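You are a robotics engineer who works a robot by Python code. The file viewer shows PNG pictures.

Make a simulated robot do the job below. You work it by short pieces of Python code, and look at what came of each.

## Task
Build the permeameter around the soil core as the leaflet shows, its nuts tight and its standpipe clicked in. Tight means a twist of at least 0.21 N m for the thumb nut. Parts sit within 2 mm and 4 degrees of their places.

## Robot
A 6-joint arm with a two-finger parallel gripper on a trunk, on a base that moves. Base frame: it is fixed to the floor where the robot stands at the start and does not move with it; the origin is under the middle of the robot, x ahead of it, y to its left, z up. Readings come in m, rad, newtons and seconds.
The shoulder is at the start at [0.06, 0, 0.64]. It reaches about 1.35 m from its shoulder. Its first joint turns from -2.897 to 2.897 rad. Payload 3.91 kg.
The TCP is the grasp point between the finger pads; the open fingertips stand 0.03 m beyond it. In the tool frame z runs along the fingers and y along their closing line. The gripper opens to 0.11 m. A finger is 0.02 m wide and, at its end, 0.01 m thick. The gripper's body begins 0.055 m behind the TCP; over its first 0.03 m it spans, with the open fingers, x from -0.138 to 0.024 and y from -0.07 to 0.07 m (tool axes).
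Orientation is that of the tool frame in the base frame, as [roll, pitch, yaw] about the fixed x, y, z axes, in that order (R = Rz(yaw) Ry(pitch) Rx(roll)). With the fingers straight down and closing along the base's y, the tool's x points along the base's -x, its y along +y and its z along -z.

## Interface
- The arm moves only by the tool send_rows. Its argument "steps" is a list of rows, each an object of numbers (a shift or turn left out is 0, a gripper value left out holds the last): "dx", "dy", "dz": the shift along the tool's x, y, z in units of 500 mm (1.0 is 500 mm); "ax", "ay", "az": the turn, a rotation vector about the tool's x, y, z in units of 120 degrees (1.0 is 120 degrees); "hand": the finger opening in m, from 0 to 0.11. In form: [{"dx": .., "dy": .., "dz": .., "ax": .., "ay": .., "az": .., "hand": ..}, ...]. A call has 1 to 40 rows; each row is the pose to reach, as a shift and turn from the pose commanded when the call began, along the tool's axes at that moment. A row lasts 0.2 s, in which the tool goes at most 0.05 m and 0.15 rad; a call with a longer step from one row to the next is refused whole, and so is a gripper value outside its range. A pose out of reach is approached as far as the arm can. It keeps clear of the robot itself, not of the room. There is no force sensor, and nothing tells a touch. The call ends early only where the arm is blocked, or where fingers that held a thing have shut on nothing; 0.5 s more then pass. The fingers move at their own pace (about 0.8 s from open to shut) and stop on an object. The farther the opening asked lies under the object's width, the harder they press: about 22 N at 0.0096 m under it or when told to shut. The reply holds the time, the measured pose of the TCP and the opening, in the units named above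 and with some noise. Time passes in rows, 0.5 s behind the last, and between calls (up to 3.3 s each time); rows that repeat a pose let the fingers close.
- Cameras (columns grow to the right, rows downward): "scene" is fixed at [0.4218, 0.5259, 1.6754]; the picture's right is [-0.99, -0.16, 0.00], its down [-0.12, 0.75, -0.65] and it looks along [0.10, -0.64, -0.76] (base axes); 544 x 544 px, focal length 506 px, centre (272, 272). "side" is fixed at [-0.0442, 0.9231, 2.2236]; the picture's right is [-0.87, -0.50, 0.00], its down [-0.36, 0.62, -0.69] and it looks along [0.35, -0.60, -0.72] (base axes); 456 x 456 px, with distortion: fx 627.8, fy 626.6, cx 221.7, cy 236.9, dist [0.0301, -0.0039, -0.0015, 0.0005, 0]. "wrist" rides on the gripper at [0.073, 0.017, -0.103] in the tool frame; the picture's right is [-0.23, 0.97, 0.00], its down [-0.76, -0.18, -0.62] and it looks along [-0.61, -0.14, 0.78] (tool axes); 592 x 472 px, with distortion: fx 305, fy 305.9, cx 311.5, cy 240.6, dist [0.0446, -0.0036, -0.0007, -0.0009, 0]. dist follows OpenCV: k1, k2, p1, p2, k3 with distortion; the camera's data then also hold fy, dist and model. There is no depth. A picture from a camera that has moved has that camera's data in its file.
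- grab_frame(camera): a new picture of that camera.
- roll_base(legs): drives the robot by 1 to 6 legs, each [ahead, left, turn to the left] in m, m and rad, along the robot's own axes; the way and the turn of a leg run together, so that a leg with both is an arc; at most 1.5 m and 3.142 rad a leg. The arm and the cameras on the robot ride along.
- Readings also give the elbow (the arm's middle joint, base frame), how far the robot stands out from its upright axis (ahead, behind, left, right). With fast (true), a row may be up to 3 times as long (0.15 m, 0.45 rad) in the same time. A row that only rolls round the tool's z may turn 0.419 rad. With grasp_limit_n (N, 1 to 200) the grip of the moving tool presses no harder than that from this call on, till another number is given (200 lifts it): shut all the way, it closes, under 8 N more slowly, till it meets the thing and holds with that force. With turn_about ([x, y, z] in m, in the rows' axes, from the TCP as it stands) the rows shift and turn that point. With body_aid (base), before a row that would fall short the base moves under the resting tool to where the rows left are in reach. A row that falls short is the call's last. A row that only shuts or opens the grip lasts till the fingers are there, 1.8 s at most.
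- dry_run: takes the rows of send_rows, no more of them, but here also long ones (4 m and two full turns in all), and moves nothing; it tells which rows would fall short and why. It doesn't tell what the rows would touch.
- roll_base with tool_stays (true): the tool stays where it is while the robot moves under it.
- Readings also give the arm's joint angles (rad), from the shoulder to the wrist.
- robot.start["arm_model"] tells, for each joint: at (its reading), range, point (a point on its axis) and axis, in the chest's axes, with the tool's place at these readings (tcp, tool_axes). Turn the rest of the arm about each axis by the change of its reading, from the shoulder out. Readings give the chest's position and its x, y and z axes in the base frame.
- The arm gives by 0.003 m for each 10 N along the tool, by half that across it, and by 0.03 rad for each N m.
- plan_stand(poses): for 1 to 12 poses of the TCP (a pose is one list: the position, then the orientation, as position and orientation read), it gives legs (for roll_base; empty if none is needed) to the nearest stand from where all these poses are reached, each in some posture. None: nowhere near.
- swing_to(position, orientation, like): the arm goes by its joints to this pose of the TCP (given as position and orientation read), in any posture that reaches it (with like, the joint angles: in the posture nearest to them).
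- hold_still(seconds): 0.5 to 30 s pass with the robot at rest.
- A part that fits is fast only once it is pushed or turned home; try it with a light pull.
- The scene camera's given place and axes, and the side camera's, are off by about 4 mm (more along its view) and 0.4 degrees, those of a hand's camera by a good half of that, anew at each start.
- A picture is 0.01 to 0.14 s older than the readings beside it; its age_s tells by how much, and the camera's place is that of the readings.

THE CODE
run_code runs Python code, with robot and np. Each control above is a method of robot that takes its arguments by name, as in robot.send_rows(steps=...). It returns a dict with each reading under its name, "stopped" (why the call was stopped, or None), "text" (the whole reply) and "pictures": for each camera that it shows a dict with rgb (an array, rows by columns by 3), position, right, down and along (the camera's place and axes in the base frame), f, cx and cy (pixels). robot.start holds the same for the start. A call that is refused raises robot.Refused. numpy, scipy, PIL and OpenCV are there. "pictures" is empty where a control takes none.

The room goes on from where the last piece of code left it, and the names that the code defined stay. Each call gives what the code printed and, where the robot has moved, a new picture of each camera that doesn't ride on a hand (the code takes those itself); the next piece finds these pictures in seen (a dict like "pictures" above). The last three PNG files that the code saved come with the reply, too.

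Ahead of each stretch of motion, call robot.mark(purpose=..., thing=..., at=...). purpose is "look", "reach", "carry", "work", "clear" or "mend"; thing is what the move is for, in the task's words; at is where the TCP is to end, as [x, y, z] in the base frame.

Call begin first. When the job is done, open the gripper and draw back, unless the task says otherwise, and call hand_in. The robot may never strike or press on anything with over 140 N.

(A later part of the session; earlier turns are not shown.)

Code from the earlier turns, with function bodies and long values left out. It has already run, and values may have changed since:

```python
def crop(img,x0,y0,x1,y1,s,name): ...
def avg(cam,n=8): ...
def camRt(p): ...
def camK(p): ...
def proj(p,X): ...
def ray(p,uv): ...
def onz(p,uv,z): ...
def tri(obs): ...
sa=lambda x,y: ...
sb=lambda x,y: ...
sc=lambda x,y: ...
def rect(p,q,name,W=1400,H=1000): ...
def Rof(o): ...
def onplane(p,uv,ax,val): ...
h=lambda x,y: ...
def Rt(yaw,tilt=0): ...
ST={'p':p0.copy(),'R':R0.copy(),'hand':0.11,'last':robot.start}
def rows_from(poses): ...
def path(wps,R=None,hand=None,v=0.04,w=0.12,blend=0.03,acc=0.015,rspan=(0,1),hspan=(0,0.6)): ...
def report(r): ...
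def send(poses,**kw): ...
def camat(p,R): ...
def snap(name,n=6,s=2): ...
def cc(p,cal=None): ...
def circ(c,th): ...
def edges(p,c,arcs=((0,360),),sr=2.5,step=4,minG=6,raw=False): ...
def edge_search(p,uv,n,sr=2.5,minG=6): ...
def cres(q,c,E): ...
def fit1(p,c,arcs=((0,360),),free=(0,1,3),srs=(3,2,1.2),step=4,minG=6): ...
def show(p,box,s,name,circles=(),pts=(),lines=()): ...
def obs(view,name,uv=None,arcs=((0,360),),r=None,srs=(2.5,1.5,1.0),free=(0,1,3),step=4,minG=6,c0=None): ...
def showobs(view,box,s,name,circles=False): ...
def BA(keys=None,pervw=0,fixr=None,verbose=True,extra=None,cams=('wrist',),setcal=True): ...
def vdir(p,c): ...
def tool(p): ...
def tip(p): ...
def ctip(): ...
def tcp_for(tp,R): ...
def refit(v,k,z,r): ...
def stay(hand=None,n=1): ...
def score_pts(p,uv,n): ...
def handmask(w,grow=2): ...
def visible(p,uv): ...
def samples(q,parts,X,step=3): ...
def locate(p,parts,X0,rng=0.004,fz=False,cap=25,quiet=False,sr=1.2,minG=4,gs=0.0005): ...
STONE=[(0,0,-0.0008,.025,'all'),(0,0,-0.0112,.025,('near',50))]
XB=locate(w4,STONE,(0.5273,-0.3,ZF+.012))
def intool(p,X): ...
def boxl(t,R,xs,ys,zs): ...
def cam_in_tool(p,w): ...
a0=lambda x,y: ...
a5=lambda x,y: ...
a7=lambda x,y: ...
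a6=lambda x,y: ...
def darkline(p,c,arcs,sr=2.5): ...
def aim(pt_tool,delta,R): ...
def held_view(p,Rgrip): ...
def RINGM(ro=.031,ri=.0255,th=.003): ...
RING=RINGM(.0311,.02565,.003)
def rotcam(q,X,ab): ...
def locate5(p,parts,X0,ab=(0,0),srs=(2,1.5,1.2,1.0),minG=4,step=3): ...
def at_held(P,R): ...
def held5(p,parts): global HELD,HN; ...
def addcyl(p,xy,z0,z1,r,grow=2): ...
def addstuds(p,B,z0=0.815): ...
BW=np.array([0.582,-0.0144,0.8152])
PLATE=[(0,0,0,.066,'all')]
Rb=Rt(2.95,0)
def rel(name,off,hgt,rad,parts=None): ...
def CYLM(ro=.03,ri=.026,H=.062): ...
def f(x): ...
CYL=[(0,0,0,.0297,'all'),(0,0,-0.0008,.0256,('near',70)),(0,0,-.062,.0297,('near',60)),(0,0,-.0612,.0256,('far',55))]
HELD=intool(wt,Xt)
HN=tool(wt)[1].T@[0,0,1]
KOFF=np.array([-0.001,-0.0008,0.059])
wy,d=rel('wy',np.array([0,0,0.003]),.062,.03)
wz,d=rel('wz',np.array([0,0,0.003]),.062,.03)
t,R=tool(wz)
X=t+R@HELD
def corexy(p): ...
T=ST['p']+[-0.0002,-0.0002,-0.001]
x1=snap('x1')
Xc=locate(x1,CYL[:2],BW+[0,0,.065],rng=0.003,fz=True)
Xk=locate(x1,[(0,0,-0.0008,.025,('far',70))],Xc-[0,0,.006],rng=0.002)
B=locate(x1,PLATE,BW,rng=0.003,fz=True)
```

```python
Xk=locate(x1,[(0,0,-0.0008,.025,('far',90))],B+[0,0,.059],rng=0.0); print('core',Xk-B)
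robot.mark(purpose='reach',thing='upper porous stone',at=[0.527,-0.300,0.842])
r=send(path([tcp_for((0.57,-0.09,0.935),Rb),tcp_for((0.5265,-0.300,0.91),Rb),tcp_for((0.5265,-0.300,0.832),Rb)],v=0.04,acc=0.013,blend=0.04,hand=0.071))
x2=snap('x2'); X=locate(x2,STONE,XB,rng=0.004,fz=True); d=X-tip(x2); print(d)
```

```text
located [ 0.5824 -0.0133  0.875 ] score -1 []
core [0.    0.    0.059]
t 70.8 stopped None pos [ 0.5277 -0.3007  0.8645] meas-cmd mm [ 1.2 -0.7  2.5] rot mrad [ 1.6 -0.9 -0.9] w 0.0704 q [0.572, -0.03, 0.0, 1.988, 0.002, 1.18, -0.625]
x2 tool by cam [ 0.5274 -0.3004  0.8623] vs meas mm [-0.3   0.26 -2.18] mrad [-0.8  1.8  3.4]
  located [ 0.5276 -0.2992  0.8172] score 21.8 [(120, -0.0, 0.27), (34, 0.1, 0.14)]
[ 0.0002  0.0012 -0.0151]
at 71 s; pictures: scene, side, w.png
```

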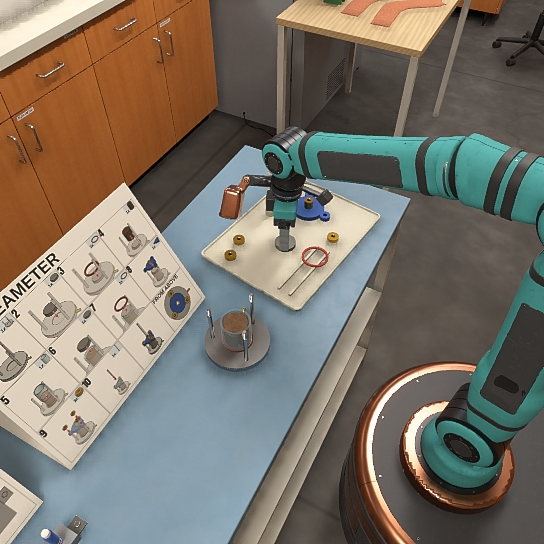

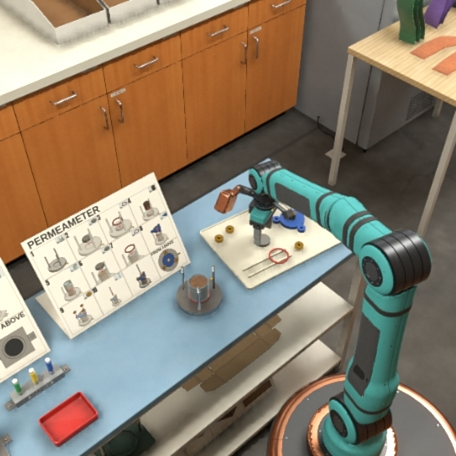

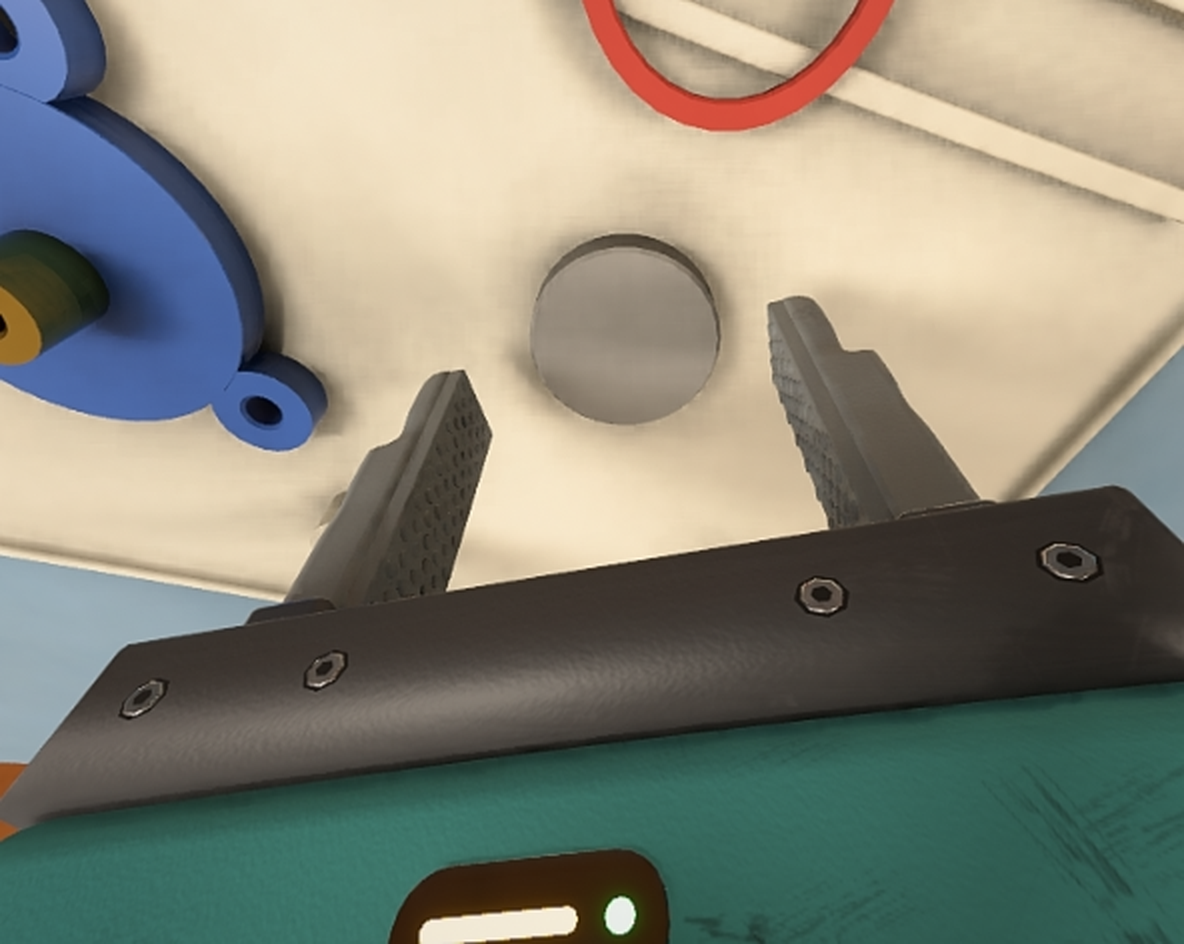

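```python
T=ST['p']+[0,0.0008,d[2]-0.0053]
r=send(path([T],acc=0.006))
x3=snap('x3'); X=locate(x3,STONE,X,rng=0.003,fz=True); d=X-tip(x3); print(d)
if np.hypot(*d[:2])<0.003 and 0.0042<d[2]<0.0068:
    r=send(stay(0.043))
    x4=snap('x4'); X=locate(x4,STONE,X,rng=0.003,fz=True); X,n=locate5(x4,STONE,X); HELD=intool(x4,X); HN=tool(x4)[1].T@n; print(HELD,HN)
```

```text
t 71.9 stopped None pos [ 0.5281 -0.3     0.8439] meas-cmd mm [ 1.6 -0.8  2.3] rot mrad [ 1.6 -0.9 -0.9] w 0.0704 q [0.572, -0.021, 0.0, 2.014, 0.002, 1.145, -0.625]
x3 tool by cam [ 0.5274 -0.3003  0.8441] vs meas mm [-0.65 -0.27  0.18] mrad [-2.3  1.3  2.4]
  located [ 0.5287 -0.3002  0.8173] score 22.0 [(119, -0.09, 0.19), (34, 0.2, 0.13)]
[0.0013 0.0001 0.0032]
at 72 s; pictures: scene, side, w.png
```

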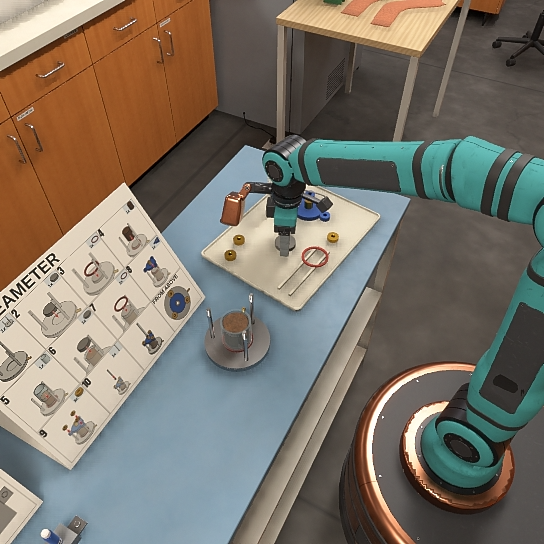

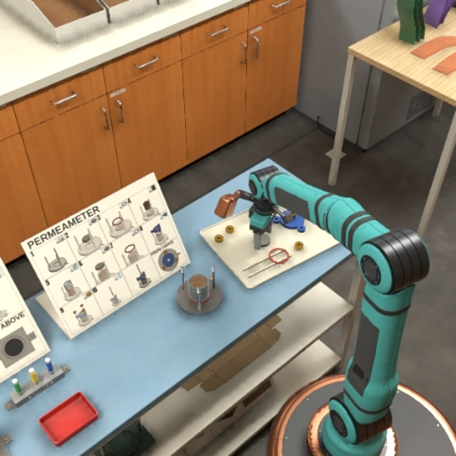

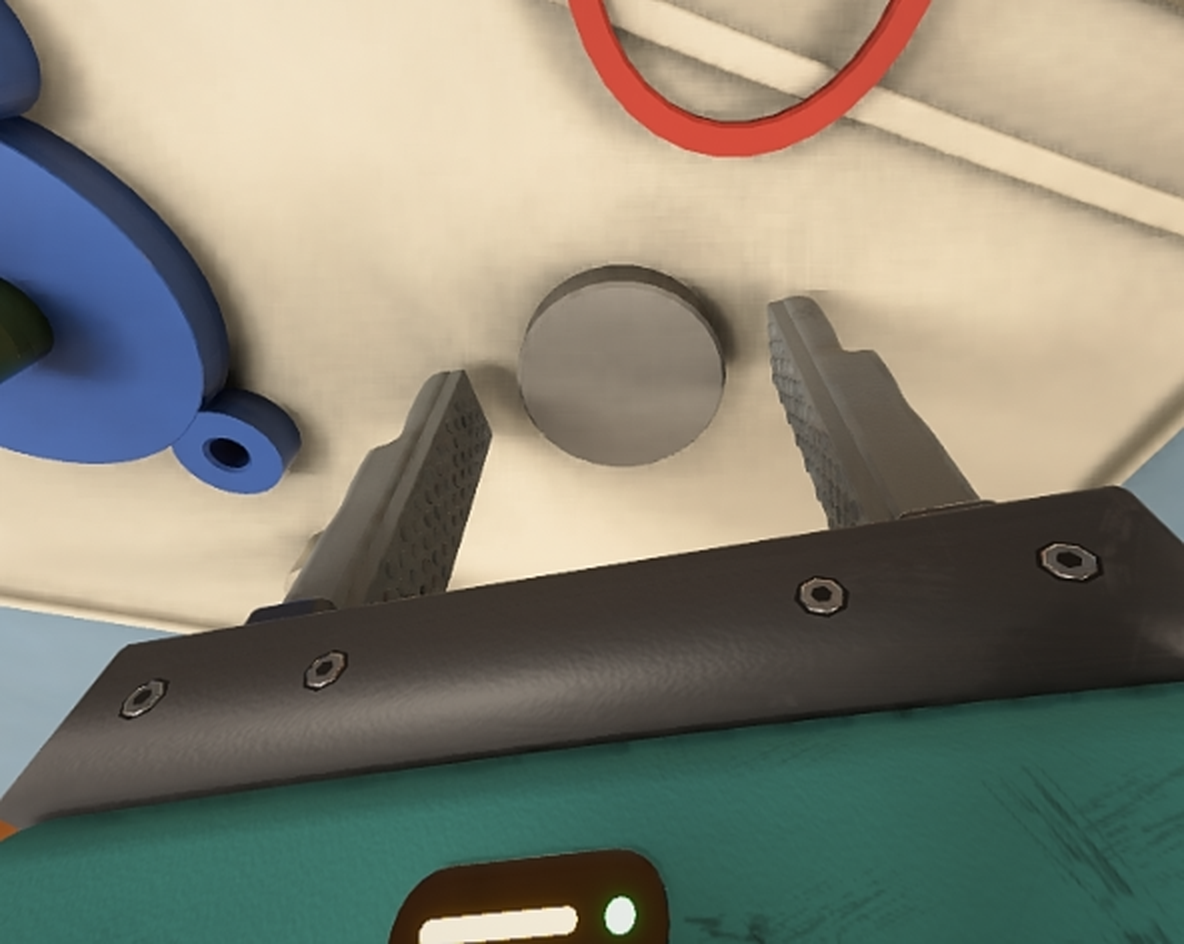

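```python
T=ST['p']+[0.0006,0,-0.0018]
r=send([(T,Rb,None),(T,Rb,0.043)])
x4=snap('x4'); X=locate(x4,STONE,X,rng=0.003,fz=True); X,n=locate5(x4,STONE,X); HELD=intool(x4,X); HN=tool(x4)[1].T@n; print(HELD,HN)
assert 0.047<r['width']<0.051 and 0.022<HELD[2]<0.0262
robot.mark(purpose='carry',thing='upper porous stone',at=[0.582,-0.014,0.911])
r=send(path([ST['p']+[0,0,0.06],at_held((0.54,-0.23,0.94),Rb),at_held((0.5808,-0.015,0.936),Rb)],v=0.04,acc=0.012,blend=0.04))
CYOFF=np.array([-0.0002,0.0003,0.0653])
x5,d=rel('x5',CYOFF,.012,.025,STONE)
```

```text
t 72.6 stopped None pos [ 0.5267 -0.2999  0.843 ] meas-cmd mm [-0.4 -0.7  3.2] rot mrad [ 3.6 -0.8 -0.9] w 0.0485 q [0.571, -0.019, 0.0, 2.016, 0.002, 1.143, -0.625]
x4 tool by cam [ 0.5259 -0.3008  0.8403] vs meas mm [-0.8  -0.91 -2.67] mrad [-1.9  2.8  4. ]
  located [ 0.5268 -0.3008  0.8149] score 22.3 [(93, -0.1, 0.21), (34, 0.2, 0.22)]
  pose5 [ 0.527  -0.3008  0.8146] tilt deg [-0.   -0.45] rms 0.2 127
[-0.0011 -0.0001  0.0257] [ 0.0098  0.0023 -0.9999]
t 75.8 stopped None pos [ 0.5815 -0.0122  0.9647] meas-cmd mm [1.8 2.8 3. ] rot mrad [ 1.6 -0.9 -0.9] w 0.0484 q [0.024, -0.122, 0.0, 1.892, 0.0, 1.37, -0.077]
x5 tool by cam [ 0.5805 -0.0123  0.9651] vs meas mm [-1.   -0.11  0.43] mrad [0.1 2.9 3.8]
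  pose5 [ 0.5815 -0.0123  0.9396] tilt deg [ 0.04 -0.33] rms 0.29 118
  held [-0.0011 -0.0001  0.0255] was [-0.0011 -0.0001  0.0257]
  located [ 0.5812 -0.0139  0.8162] score 22.6 [(72, -0.01, 0.13)]
held bottom - target mm [ 0.57  1.29 46.12] top [ 0.51  1.29 58.12] tip-plate z 118.9
at 76 s; pictures: scene, side, w.png
```

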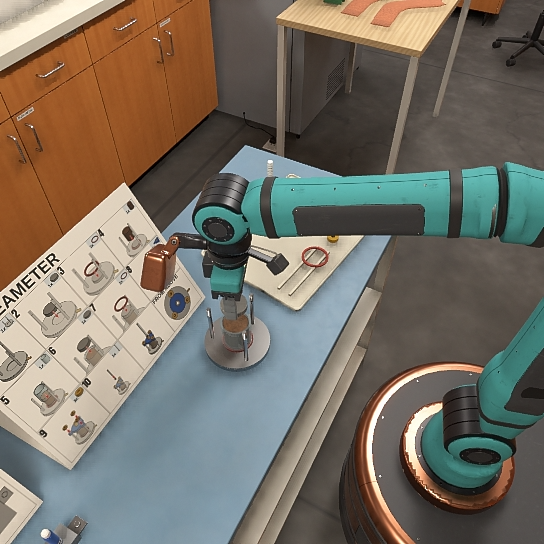

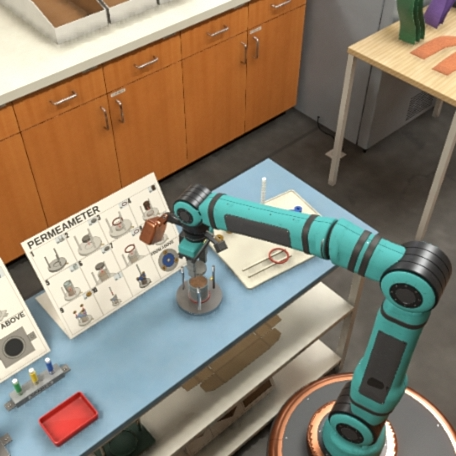

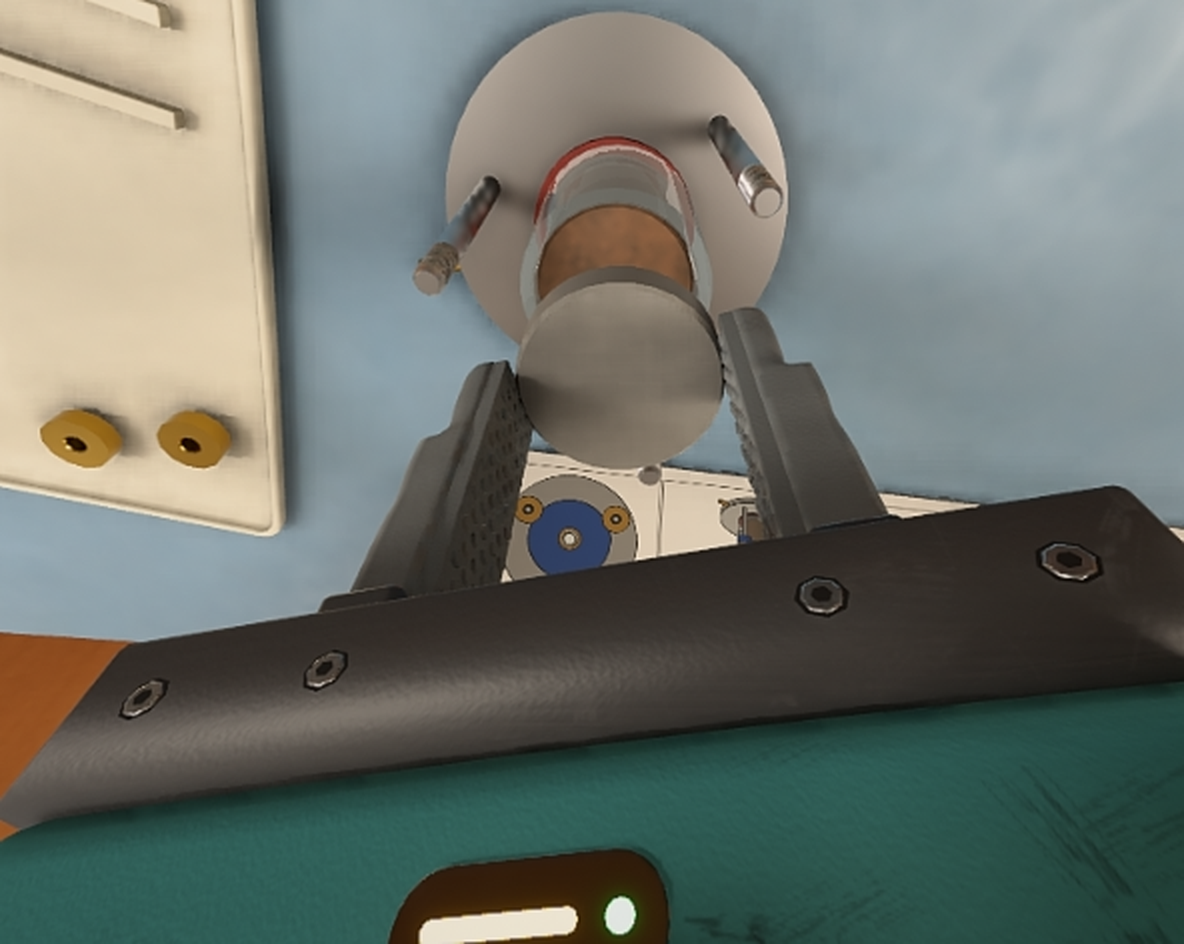

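```python
T=ST['p']+[-0.0002,-0.0004,-0.0437]
r=send(path([T],v=0.02,acc=0.006))
x6,d=rel('x6',CYOFF,.012,.025,STONE); crop(x6['rgb'],170,0,450,280,3.5,'w.png')
```

```text
t 77.1 stopped None pos [ 0.5808 -0.0152  0.9189] meas-cmd mm [1.3 0.2 0.9] rot mrad [ 1.6 -0.9 -0.9] w 0.0484 q [0.03, -0.112, 0.0, 1.965, 0.0, 1.286, -0.08]
x6 tool by cam [ 0.5801 -0.0155  0.9178] vs meas mm [-0.71 -0.29 -1.12] mrad [-2.3  4.   3.5]
  pose5 [ 0.5812 -0.0156  0.892 ] tilt deg [ 0.01 -0.34] rms 0.21 116
  held [-0.0012 -0.0001  0.0258] was [-0.0011 -0.0001  0.0255]
  located [ 0.5815 -0.0147  0.8146] score 22.9 [(61, 0.0, 0.14)]
held bottom - target mm [-0.03 -1.1   0.11] top [-0.1  -1.11 12.11] tip-plate z 73.2
at 77 s; pictures: scene, side, w.png
```

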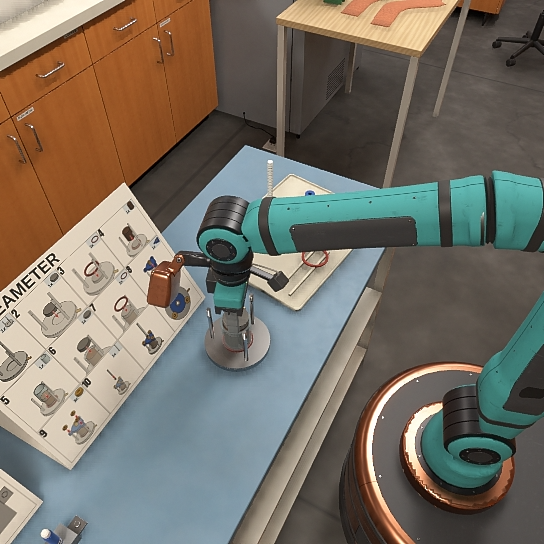

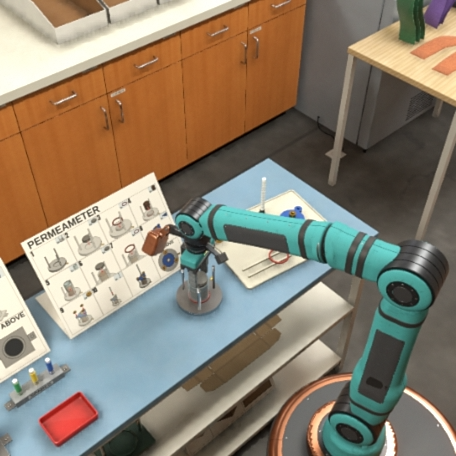

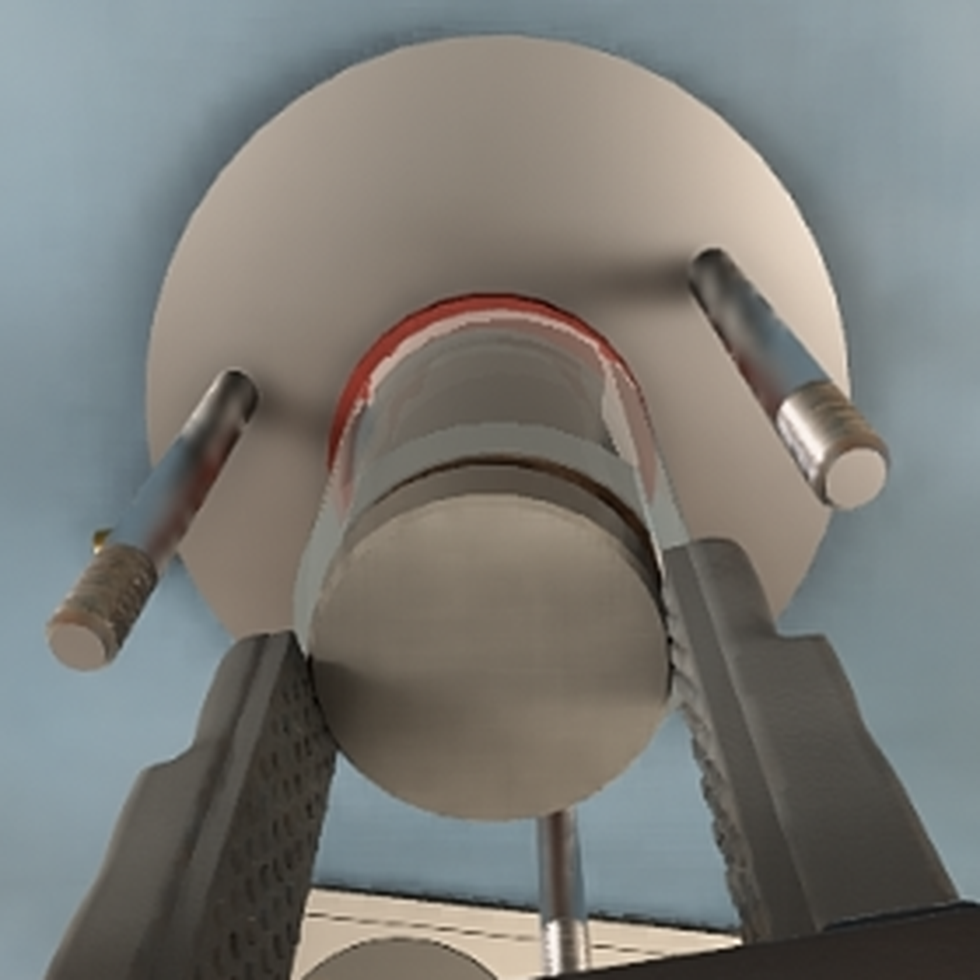

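```python
T=ST['p']+[0,0.0006,-0.0052]
r=send([(T+[0,0,z],Rb,None) for z in(0.0052,0.004,0.002,0)])
x7,d=rel('x7',CYOFF,.012,.025,STONE[:1]); crop(x7['rgb'],170,0,450,280,3.5,'w.png')
```

```text
t 78.3 stopped None pos [ 0.5819 -0.0145  0.9129] meas-cmd mm [2.4 0.3 0.1] rot mrad [ 1.6 -0.9 -0.9] w 0.0484 q [0.028, -0.108, 0.0, 1.97, 0.0, 1.278, -0.08]
x7 tool by cam [ 0.5808 -0.0142  0.9133] vs meas mm [-1.06  0.27  0.43] mrad [-1.2  4.5  4.1]
  pose5 [ 0.5816 -0.0142  0.8883] tilt deg [-0.05  0.47] rms 0.19 82
  held [-0.0008 -0.      0.0251] was [-0.0012 -0.0001  0.0258]
  located [ 0.5815 -0.0139  0.8149] score 23.2 [(60, 0.0, 0.15)]
held bottom - target mm [ 0.15 -0.66 -3.97] top [ 0.24 -0.65  8.02] tip-plate z 68.4
at 78 s; pictures: scene, side, w.png
```

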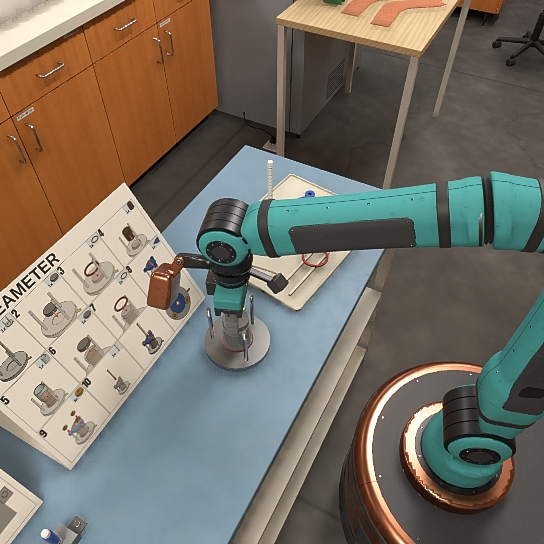

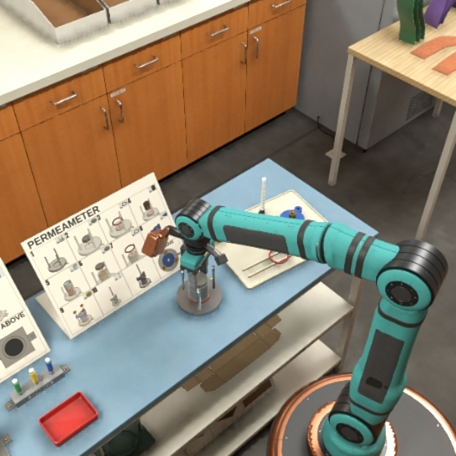

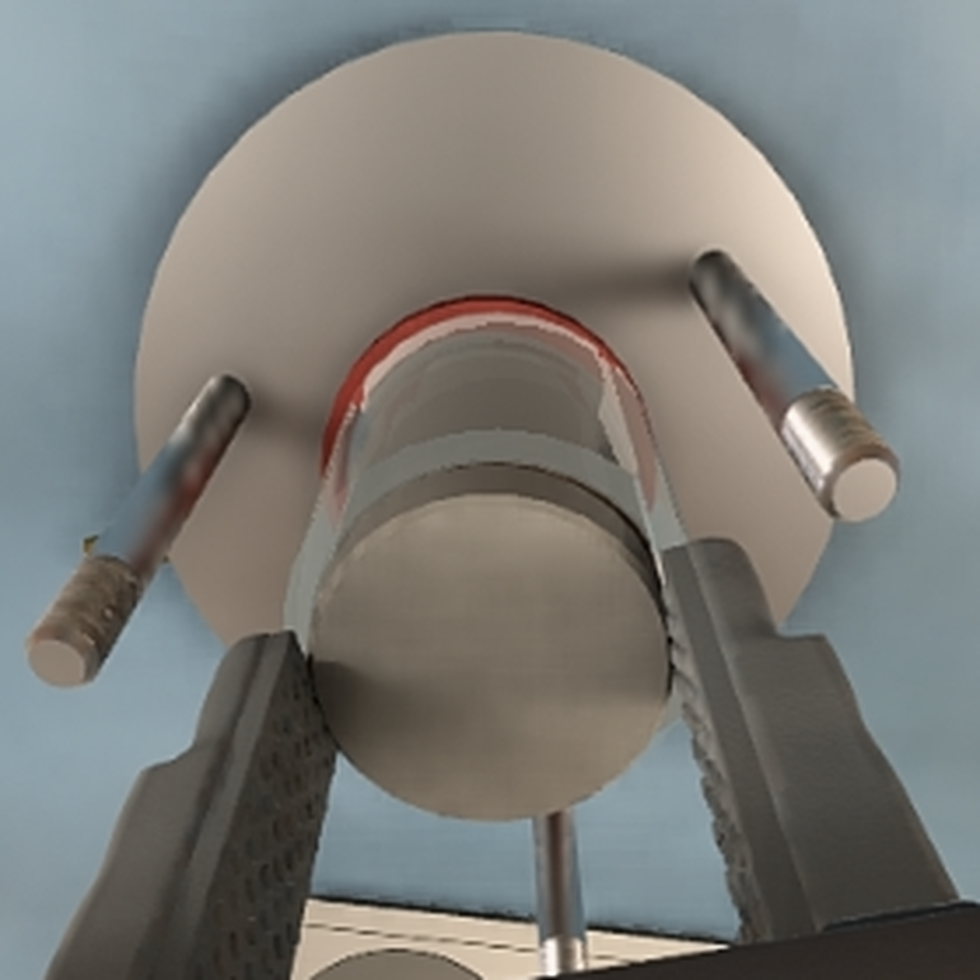

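```python
T=ST['p']+[0,0.0002,-0.0014]
r=send([(T,Rb,None),(T,Rb,None),(T,Rb,0.054)])
robot.mark(purpose='clear',thing='upper porous stone',at=[0.580,-0.015,0.96])
r=send(path([ST['p']+[0,0,0.05]],acc=0.012,hand=0.075,hspan=(0.3,1)))
x8=snap('x8'); addstuds(x8,BW); Xs=locate(x8,STONE[:1],BW+[0,0,.071],rng=0.003,fz=True); locate5(x8,STONE[:1],Xs); Xc=locate(x8,CYL[:1],Xs-[0,0,.006],rng=0.001); addcyl(x8,Xc,Xc[2]-.062,Xc[2],.03)
B=locate(x8,PLATE,BW,rng=0.003,fz=True); print('stone-base',Xs-B,'cyl',Xc-B); S2OFF=Xs-B
crop(x8['rgb'],190,0,430,230,4,'w.png')
```

```text
t 79.1 stopped None pos [ 0.5802 -0.0134  0.9116] meas-cmd mm [0.7 1.2 0.2] rot mrad [ 1.5  1.1 -0.9] w 0.0536 q [0.026, -0.108, 0.0, 1.974, 0.0, 1.274, -0.079]
t 80.4 stopped None pos [ 0.5811 -0.0138  0.9621] meas-cmd mm [1.6 0.8 0.7] rot mrad [ 1.5  1.1 -0.9] w 0.0743 q [0.026, -0.122, 0.0, 1.897, 0.0, 1.367, -0.079]
x8 tool by cam [ 0.5813 -0.0141  0.9603] vs meas mm [ 0.2  -0.25 -1.81] mrad [-0.4  2.9  4.2]
  located [ 0.5828 -0.015   0.8849] score 16.1 [(109, 0.0, 0.4)]
  pose5 [ 0.5825 -0.0149  0.8852] tilt deg [-0.53  1.99] rms 0.32 109
  located [ 0.5827 -0.0143  0.8789] score 13.0 [(109, -0.3, 0.27)]
  located [ 0.5827 -0.0146  0.8144] score 21.4 [(90, -0.0, 0.14)]
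stone-base [ 0.0001 -0.0004  0.0705] cyl [-0.      0.0003  0.0645]
at 80 s; pictures: scene, side, w.png
```

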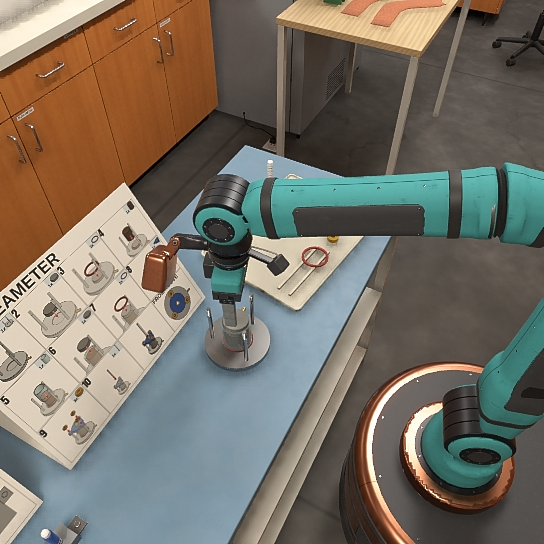

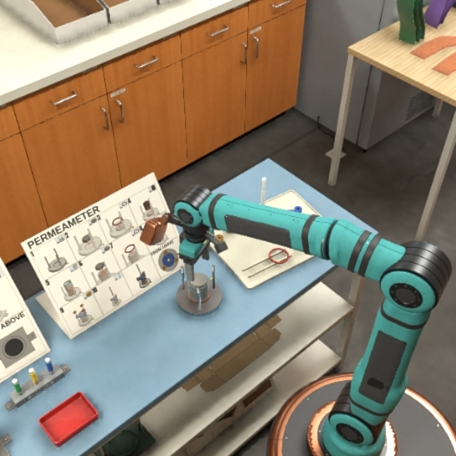

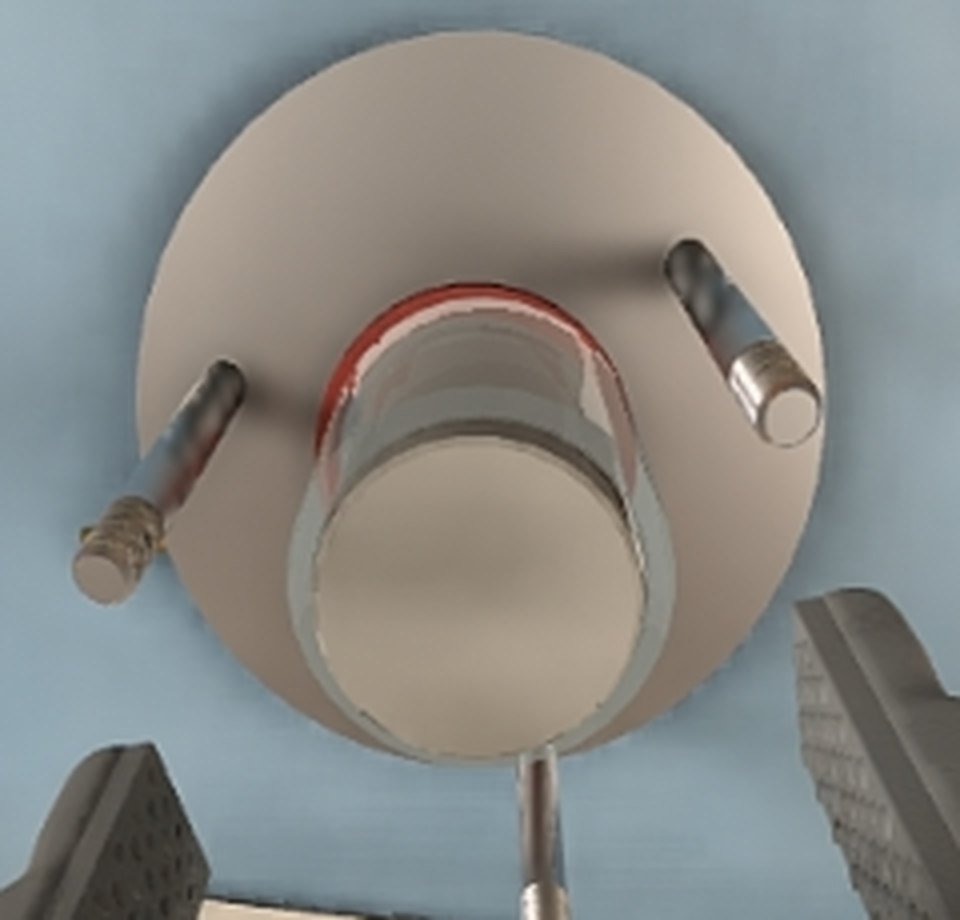

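```python
R63=Rt(63,0)
robot.mark(purpose='reach',thing='upper sealing ring',at=[0.453,-0.264,0.842])
r=send(path([tcp_for((0.55,-0.07,0.935),R63),tcp_for((0.4523,-0.265,0.91),R63),tcp_for((0.4523,-0.265,0.828),R63)],R63,v=0.04,acc=0.013,blend=0.04,rspan=(0,0.8),w=0.14))
y1=snap('y1'); X=locate(y1,RING,(0.4531,-0.2644,0.8163),rng=0.004,fz=True); d=X-tip(y1); print(d)
```

```text
t 83.5 stopped None pos [ 0.454  -0.2665  0.8599] meas-cmd mm [ 1.7 -1.5  1.9] rot mrad [-1.5  1.4  1. ] w 0.0743 q [0.595, -0.164, 0.0, 2.124, -0.002, 1.178, -1.695]
y1 tool by cam [ 0.4533 -0.2657  0.8603] vs meas mm [-0.71  0.85  0.41] mrad [-2.2  0.2 -0.3]
  located [ 0.4535 -0.265   0.8163] score 24.7 [(56, 0.0, 0.13), (37, -0.0, 0.15), (37, -0.1, 0.35), (57, 0.0, 0.15)]
[ 0.0002  0.0008 -0.014 ]
at 84 s; pictures: scene, side, w.png
```

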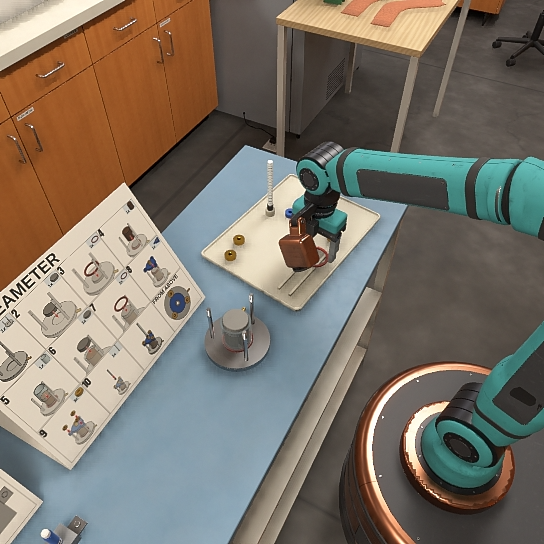

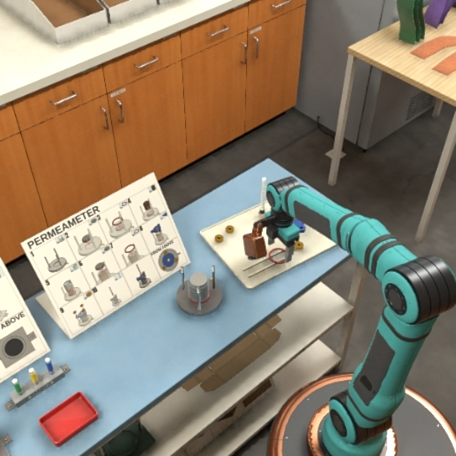

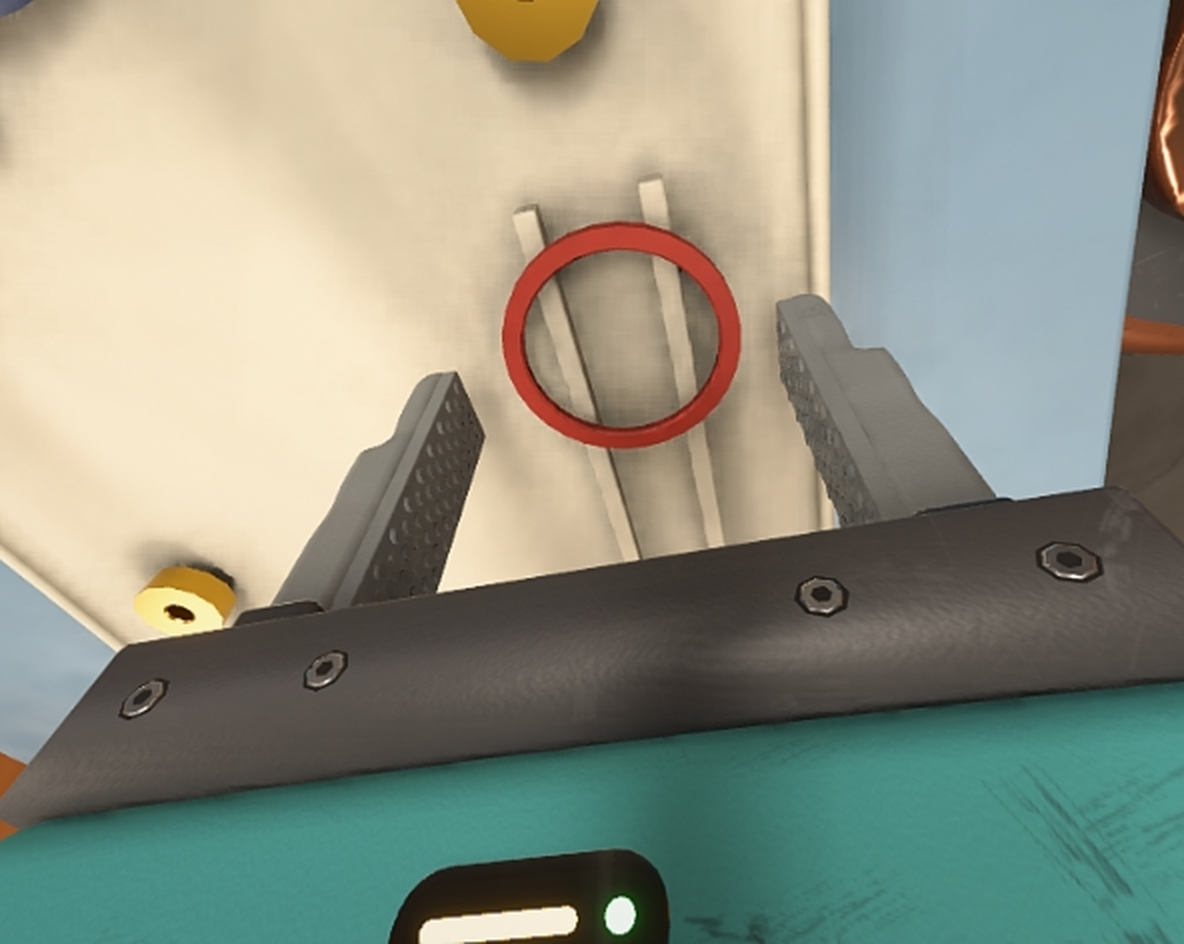

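```python
T=ST['p']+[0.0002,0.0006,d[2]-0.005]
r=send(path([T],acc=0.006)+[(T,R63,0.057)])
y2=snap('y2'); X=locate(y2,RING,X,rng=0.003,fz=True); X,n=locate5(y2,RING,X); HELD=intool(y2,X); HN=tool(y2)[1].T@n; print(HELD,HN)
assert 0.059<r['width']<0.063 and 0.021<HELD[2]<0.0275 and abs(HELD[0])<0.004
robot.mark(purpose='carry',thing='upper sealing ring',at=[0.582,-0.014,0.908])
r=send(path([ST['p']+[0,0,0.06],at_held((0.485,-0.20,0.937),R63),at_held((0.5812,-0.015,0.932),R63)],v=0.04,acc=0.012,blend=0.04))
S2OFF=np.array([0,-0.0003,0.071])
y3,d=rel('y3',S2OFF,.003,.031,RING)
```

```text
t 85.2 stopped None pos [ 0.4521 -0.2643  0.8406] meas-cmd mm [-0.4  0.1  1.6] rot mrad [-0.6  3.2  1. ] w 0.0614 q [0.593, -0.154, 0.0, 2.154, -0.002, 1.14, -1.693]
y2 tool by cam [ 0.4517 -0.2651  0.8392] vs meas mm [-0.4  -0.76 -1.37] mrad [-2.4 -1.2  2.3]
  located [ 0.4512 -0.2652  0.8162] score 23.1 [(48, 0.01, 0.32), (37, 0.14, 0.62), (36, 0.01, 0.54), (57, 0.0, 0.27)]
  pose5 [ 0.4516 -0.2653  0.8162] tilt deg [0.9  1.59] rms 0.15 175
[ 0.0002 -0.0001  0.0231] [ 0.0052 -0.0314 -0.9995]
t 88.2 stopped None pos [ 0.581  -0.0114  0.9566] meas-cmd mm [-0.2  3.4  1.5] rot mrad [-1.5  1.4  1. ] w 0.0614 q [0.023, -0.12, 0.0, 1.904, -0.002, 1.358, -1.122]
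y3 tool by cam [ 0.5828 -0.0124  0.9566] vs meas mm [ 1.75 -0.99  0.04] mrad [-1.   1.1  0.6]
  pose5 [ 0.5827 -0.0126  0.9335] tilt deg [1.06 1.53] rms 0.15 161
  held [ 0.0002 -0.0001  0.0231] was [ 0.0002 -0.0001  0.0231]
  located [ 0.5834 -0.0153  0.8157] score 21.8 [(70, -0.0, 0.13)]
held bottom - target mm [-0.8   3.01 43.78] top [-0.72  2.96 46.78] tip-plate z 110.9
at 88 s; pictures: scene, side, w.png
```

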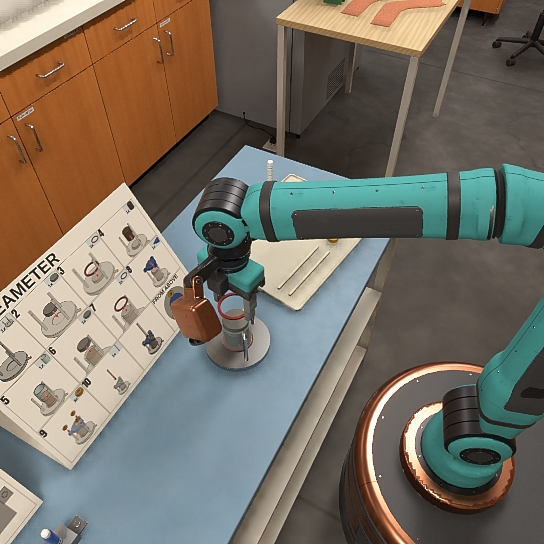

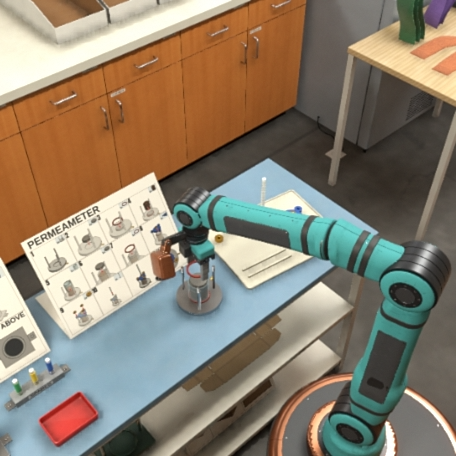

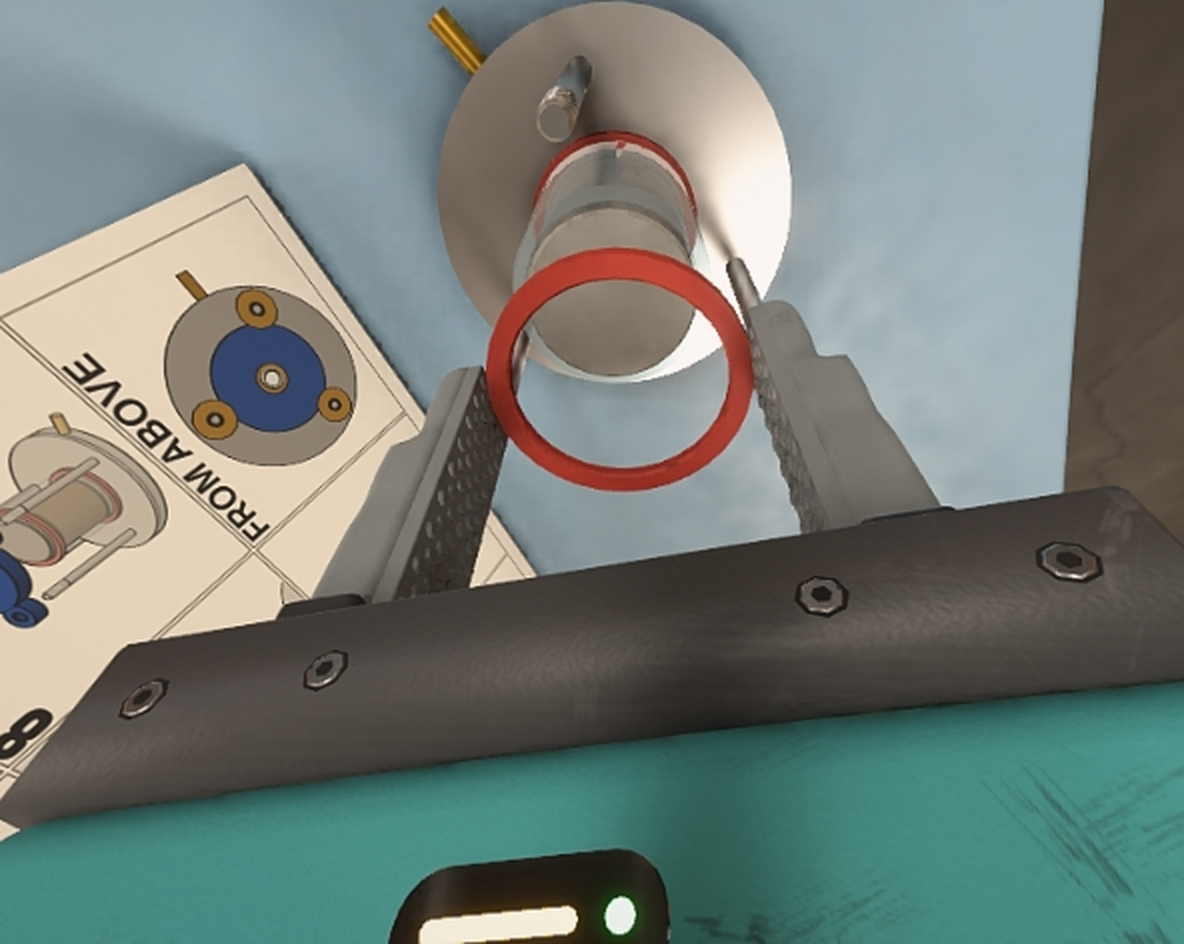

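```python
T=ST['p']+[0.0006,-0.0007,-0.0400]
r=send(path([T],v=0.02,acc=0.006))
y4,d=rel('y4',S2OFF,.003,.031,RING)
def stonefar(p,off):
    p2=dict(p); p2['mask']=handmask(p['w']); Xc=locate(p2,[(0,0,-0.0008,.025,('far',70))],p['B']+off,rng=0.001); print('stone-base',np.round((Xc-p['B'])*1000,2))
stonefar(y4,S2OFF); crop(y4['rgb'],170,0,450,280,3.5,'w.png')
```

```text
t 89.6 stopped None pos [ 0.5822 -0.0147  0.9154] meas-cmd mm [0.4 0.8 0.3] rot mrad [-0.6  3.2  1. ] w 0.0614 q [0.026, -0.106, 0.0, 1.967, -0.002, 1.279, -1.127]
y4 tool by cam [ 0.5822 -0.0155  0.9138] vs meas mm [-0.02 -0.8  -1.64] mrad [-2.1  0.7  2.8]
  pose5 [ 0.5821 -0.0157  0.8906] tilt deg [1.09 1.74] rms 0.22 163
  held [ 0.0001 -0.0001  0.0231] was [ 0.0002 -0.0001  0.0231]
  located [ 0.5814 -0.0156  0.8149] score 20.8 [(74, -0.0, 0.16)]
held bottom - target mm [0.59 0.18 1.69] top [0.68 0.13 4.68] tip-plate z 68.8
  located [ 0.5813 -0.0161  0.8859] score 25.0 [(47, 0.0, 0.14)]
stone-base [-0.08 -0.53 71.  ]
at 90 s; pictures: scene, side, w.png
```

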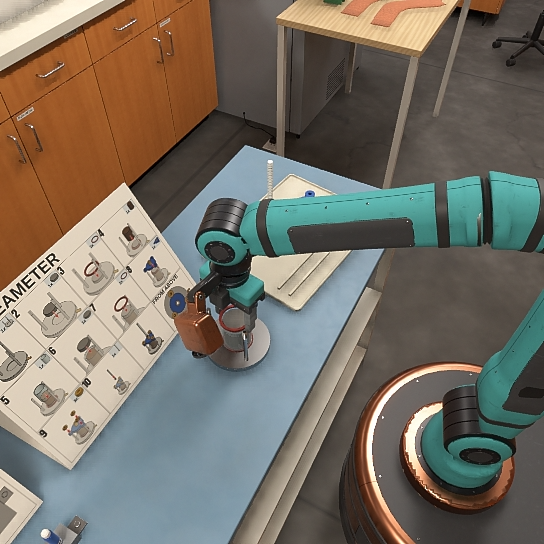

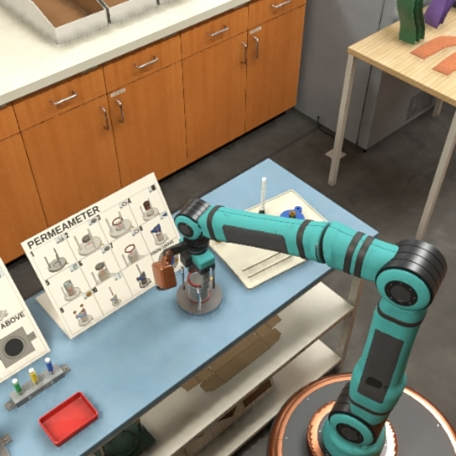

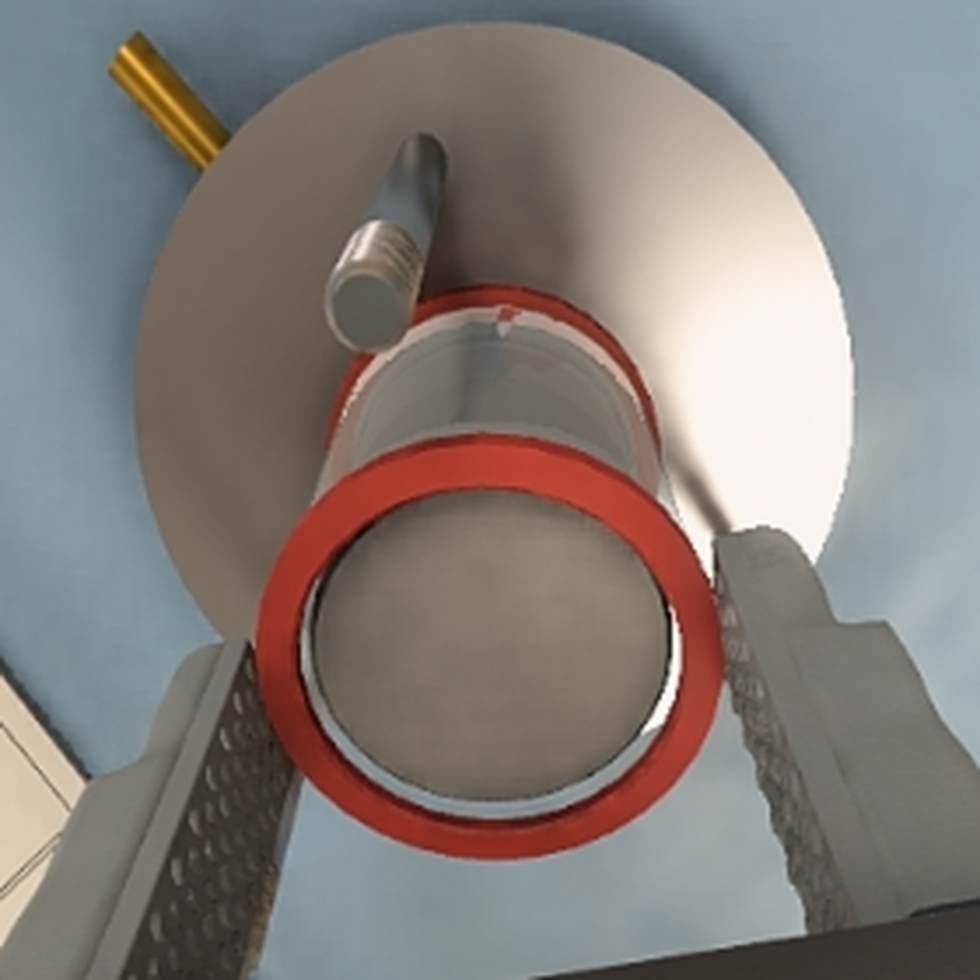

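```python
T=ST['p']+[-0.0004,-0.0001,-0.0066]
r=send([(T+[0,0,z],R63,None) for z in(0.0058,0.004,0.002,0)])
y5,d=rel('y5',S2OFF,.003,.031,RING[:3]); stonefar(y5,S2OFF); crop(y5['rgb'],170,0,450,280,3.5,'w.png')
```

```text
t 90.7 stopped None pos [ 0.5831 -0.0153  0.9115] meas-cmd mm [1.7 0.3 3. ] rot mrad [-0.6  3.2  1. ] w 0.0614 q [0.028, -0.105, 0.0, 1.974, -0.002, 1.271, -1.127]
y5 tool by cam [ 0.583  -0.0159  0.9098] vs meas mm [-0.07 -0.63 -1.65] mrad [-2.2 -1.4  0.3]
  pose5 [ 0.5831 -0.016   0.8859] tilt deg [2.26 0.96] rms 0.33 116
  held [-0.0001 -0.0001  0.024 ] was [ 0.0001 -0.0001  0.0231]
  located [ 0.5828 -0.0156  0.8151] score 20.4 [(74, 0.0, 0.18)]
held bottom - target mm [ 0.27  0.   -3.23] top [ 0.32 -0.11 -0.23] tip-plate z 64.8
  located [ 0.5826 -0.0163  0.8861] score 25.0 [(47, 0.09, 0.27)]
stone-base [-0.24 -0.73 71.  ]
at 91 s; pictures: scene, side, w.png
```

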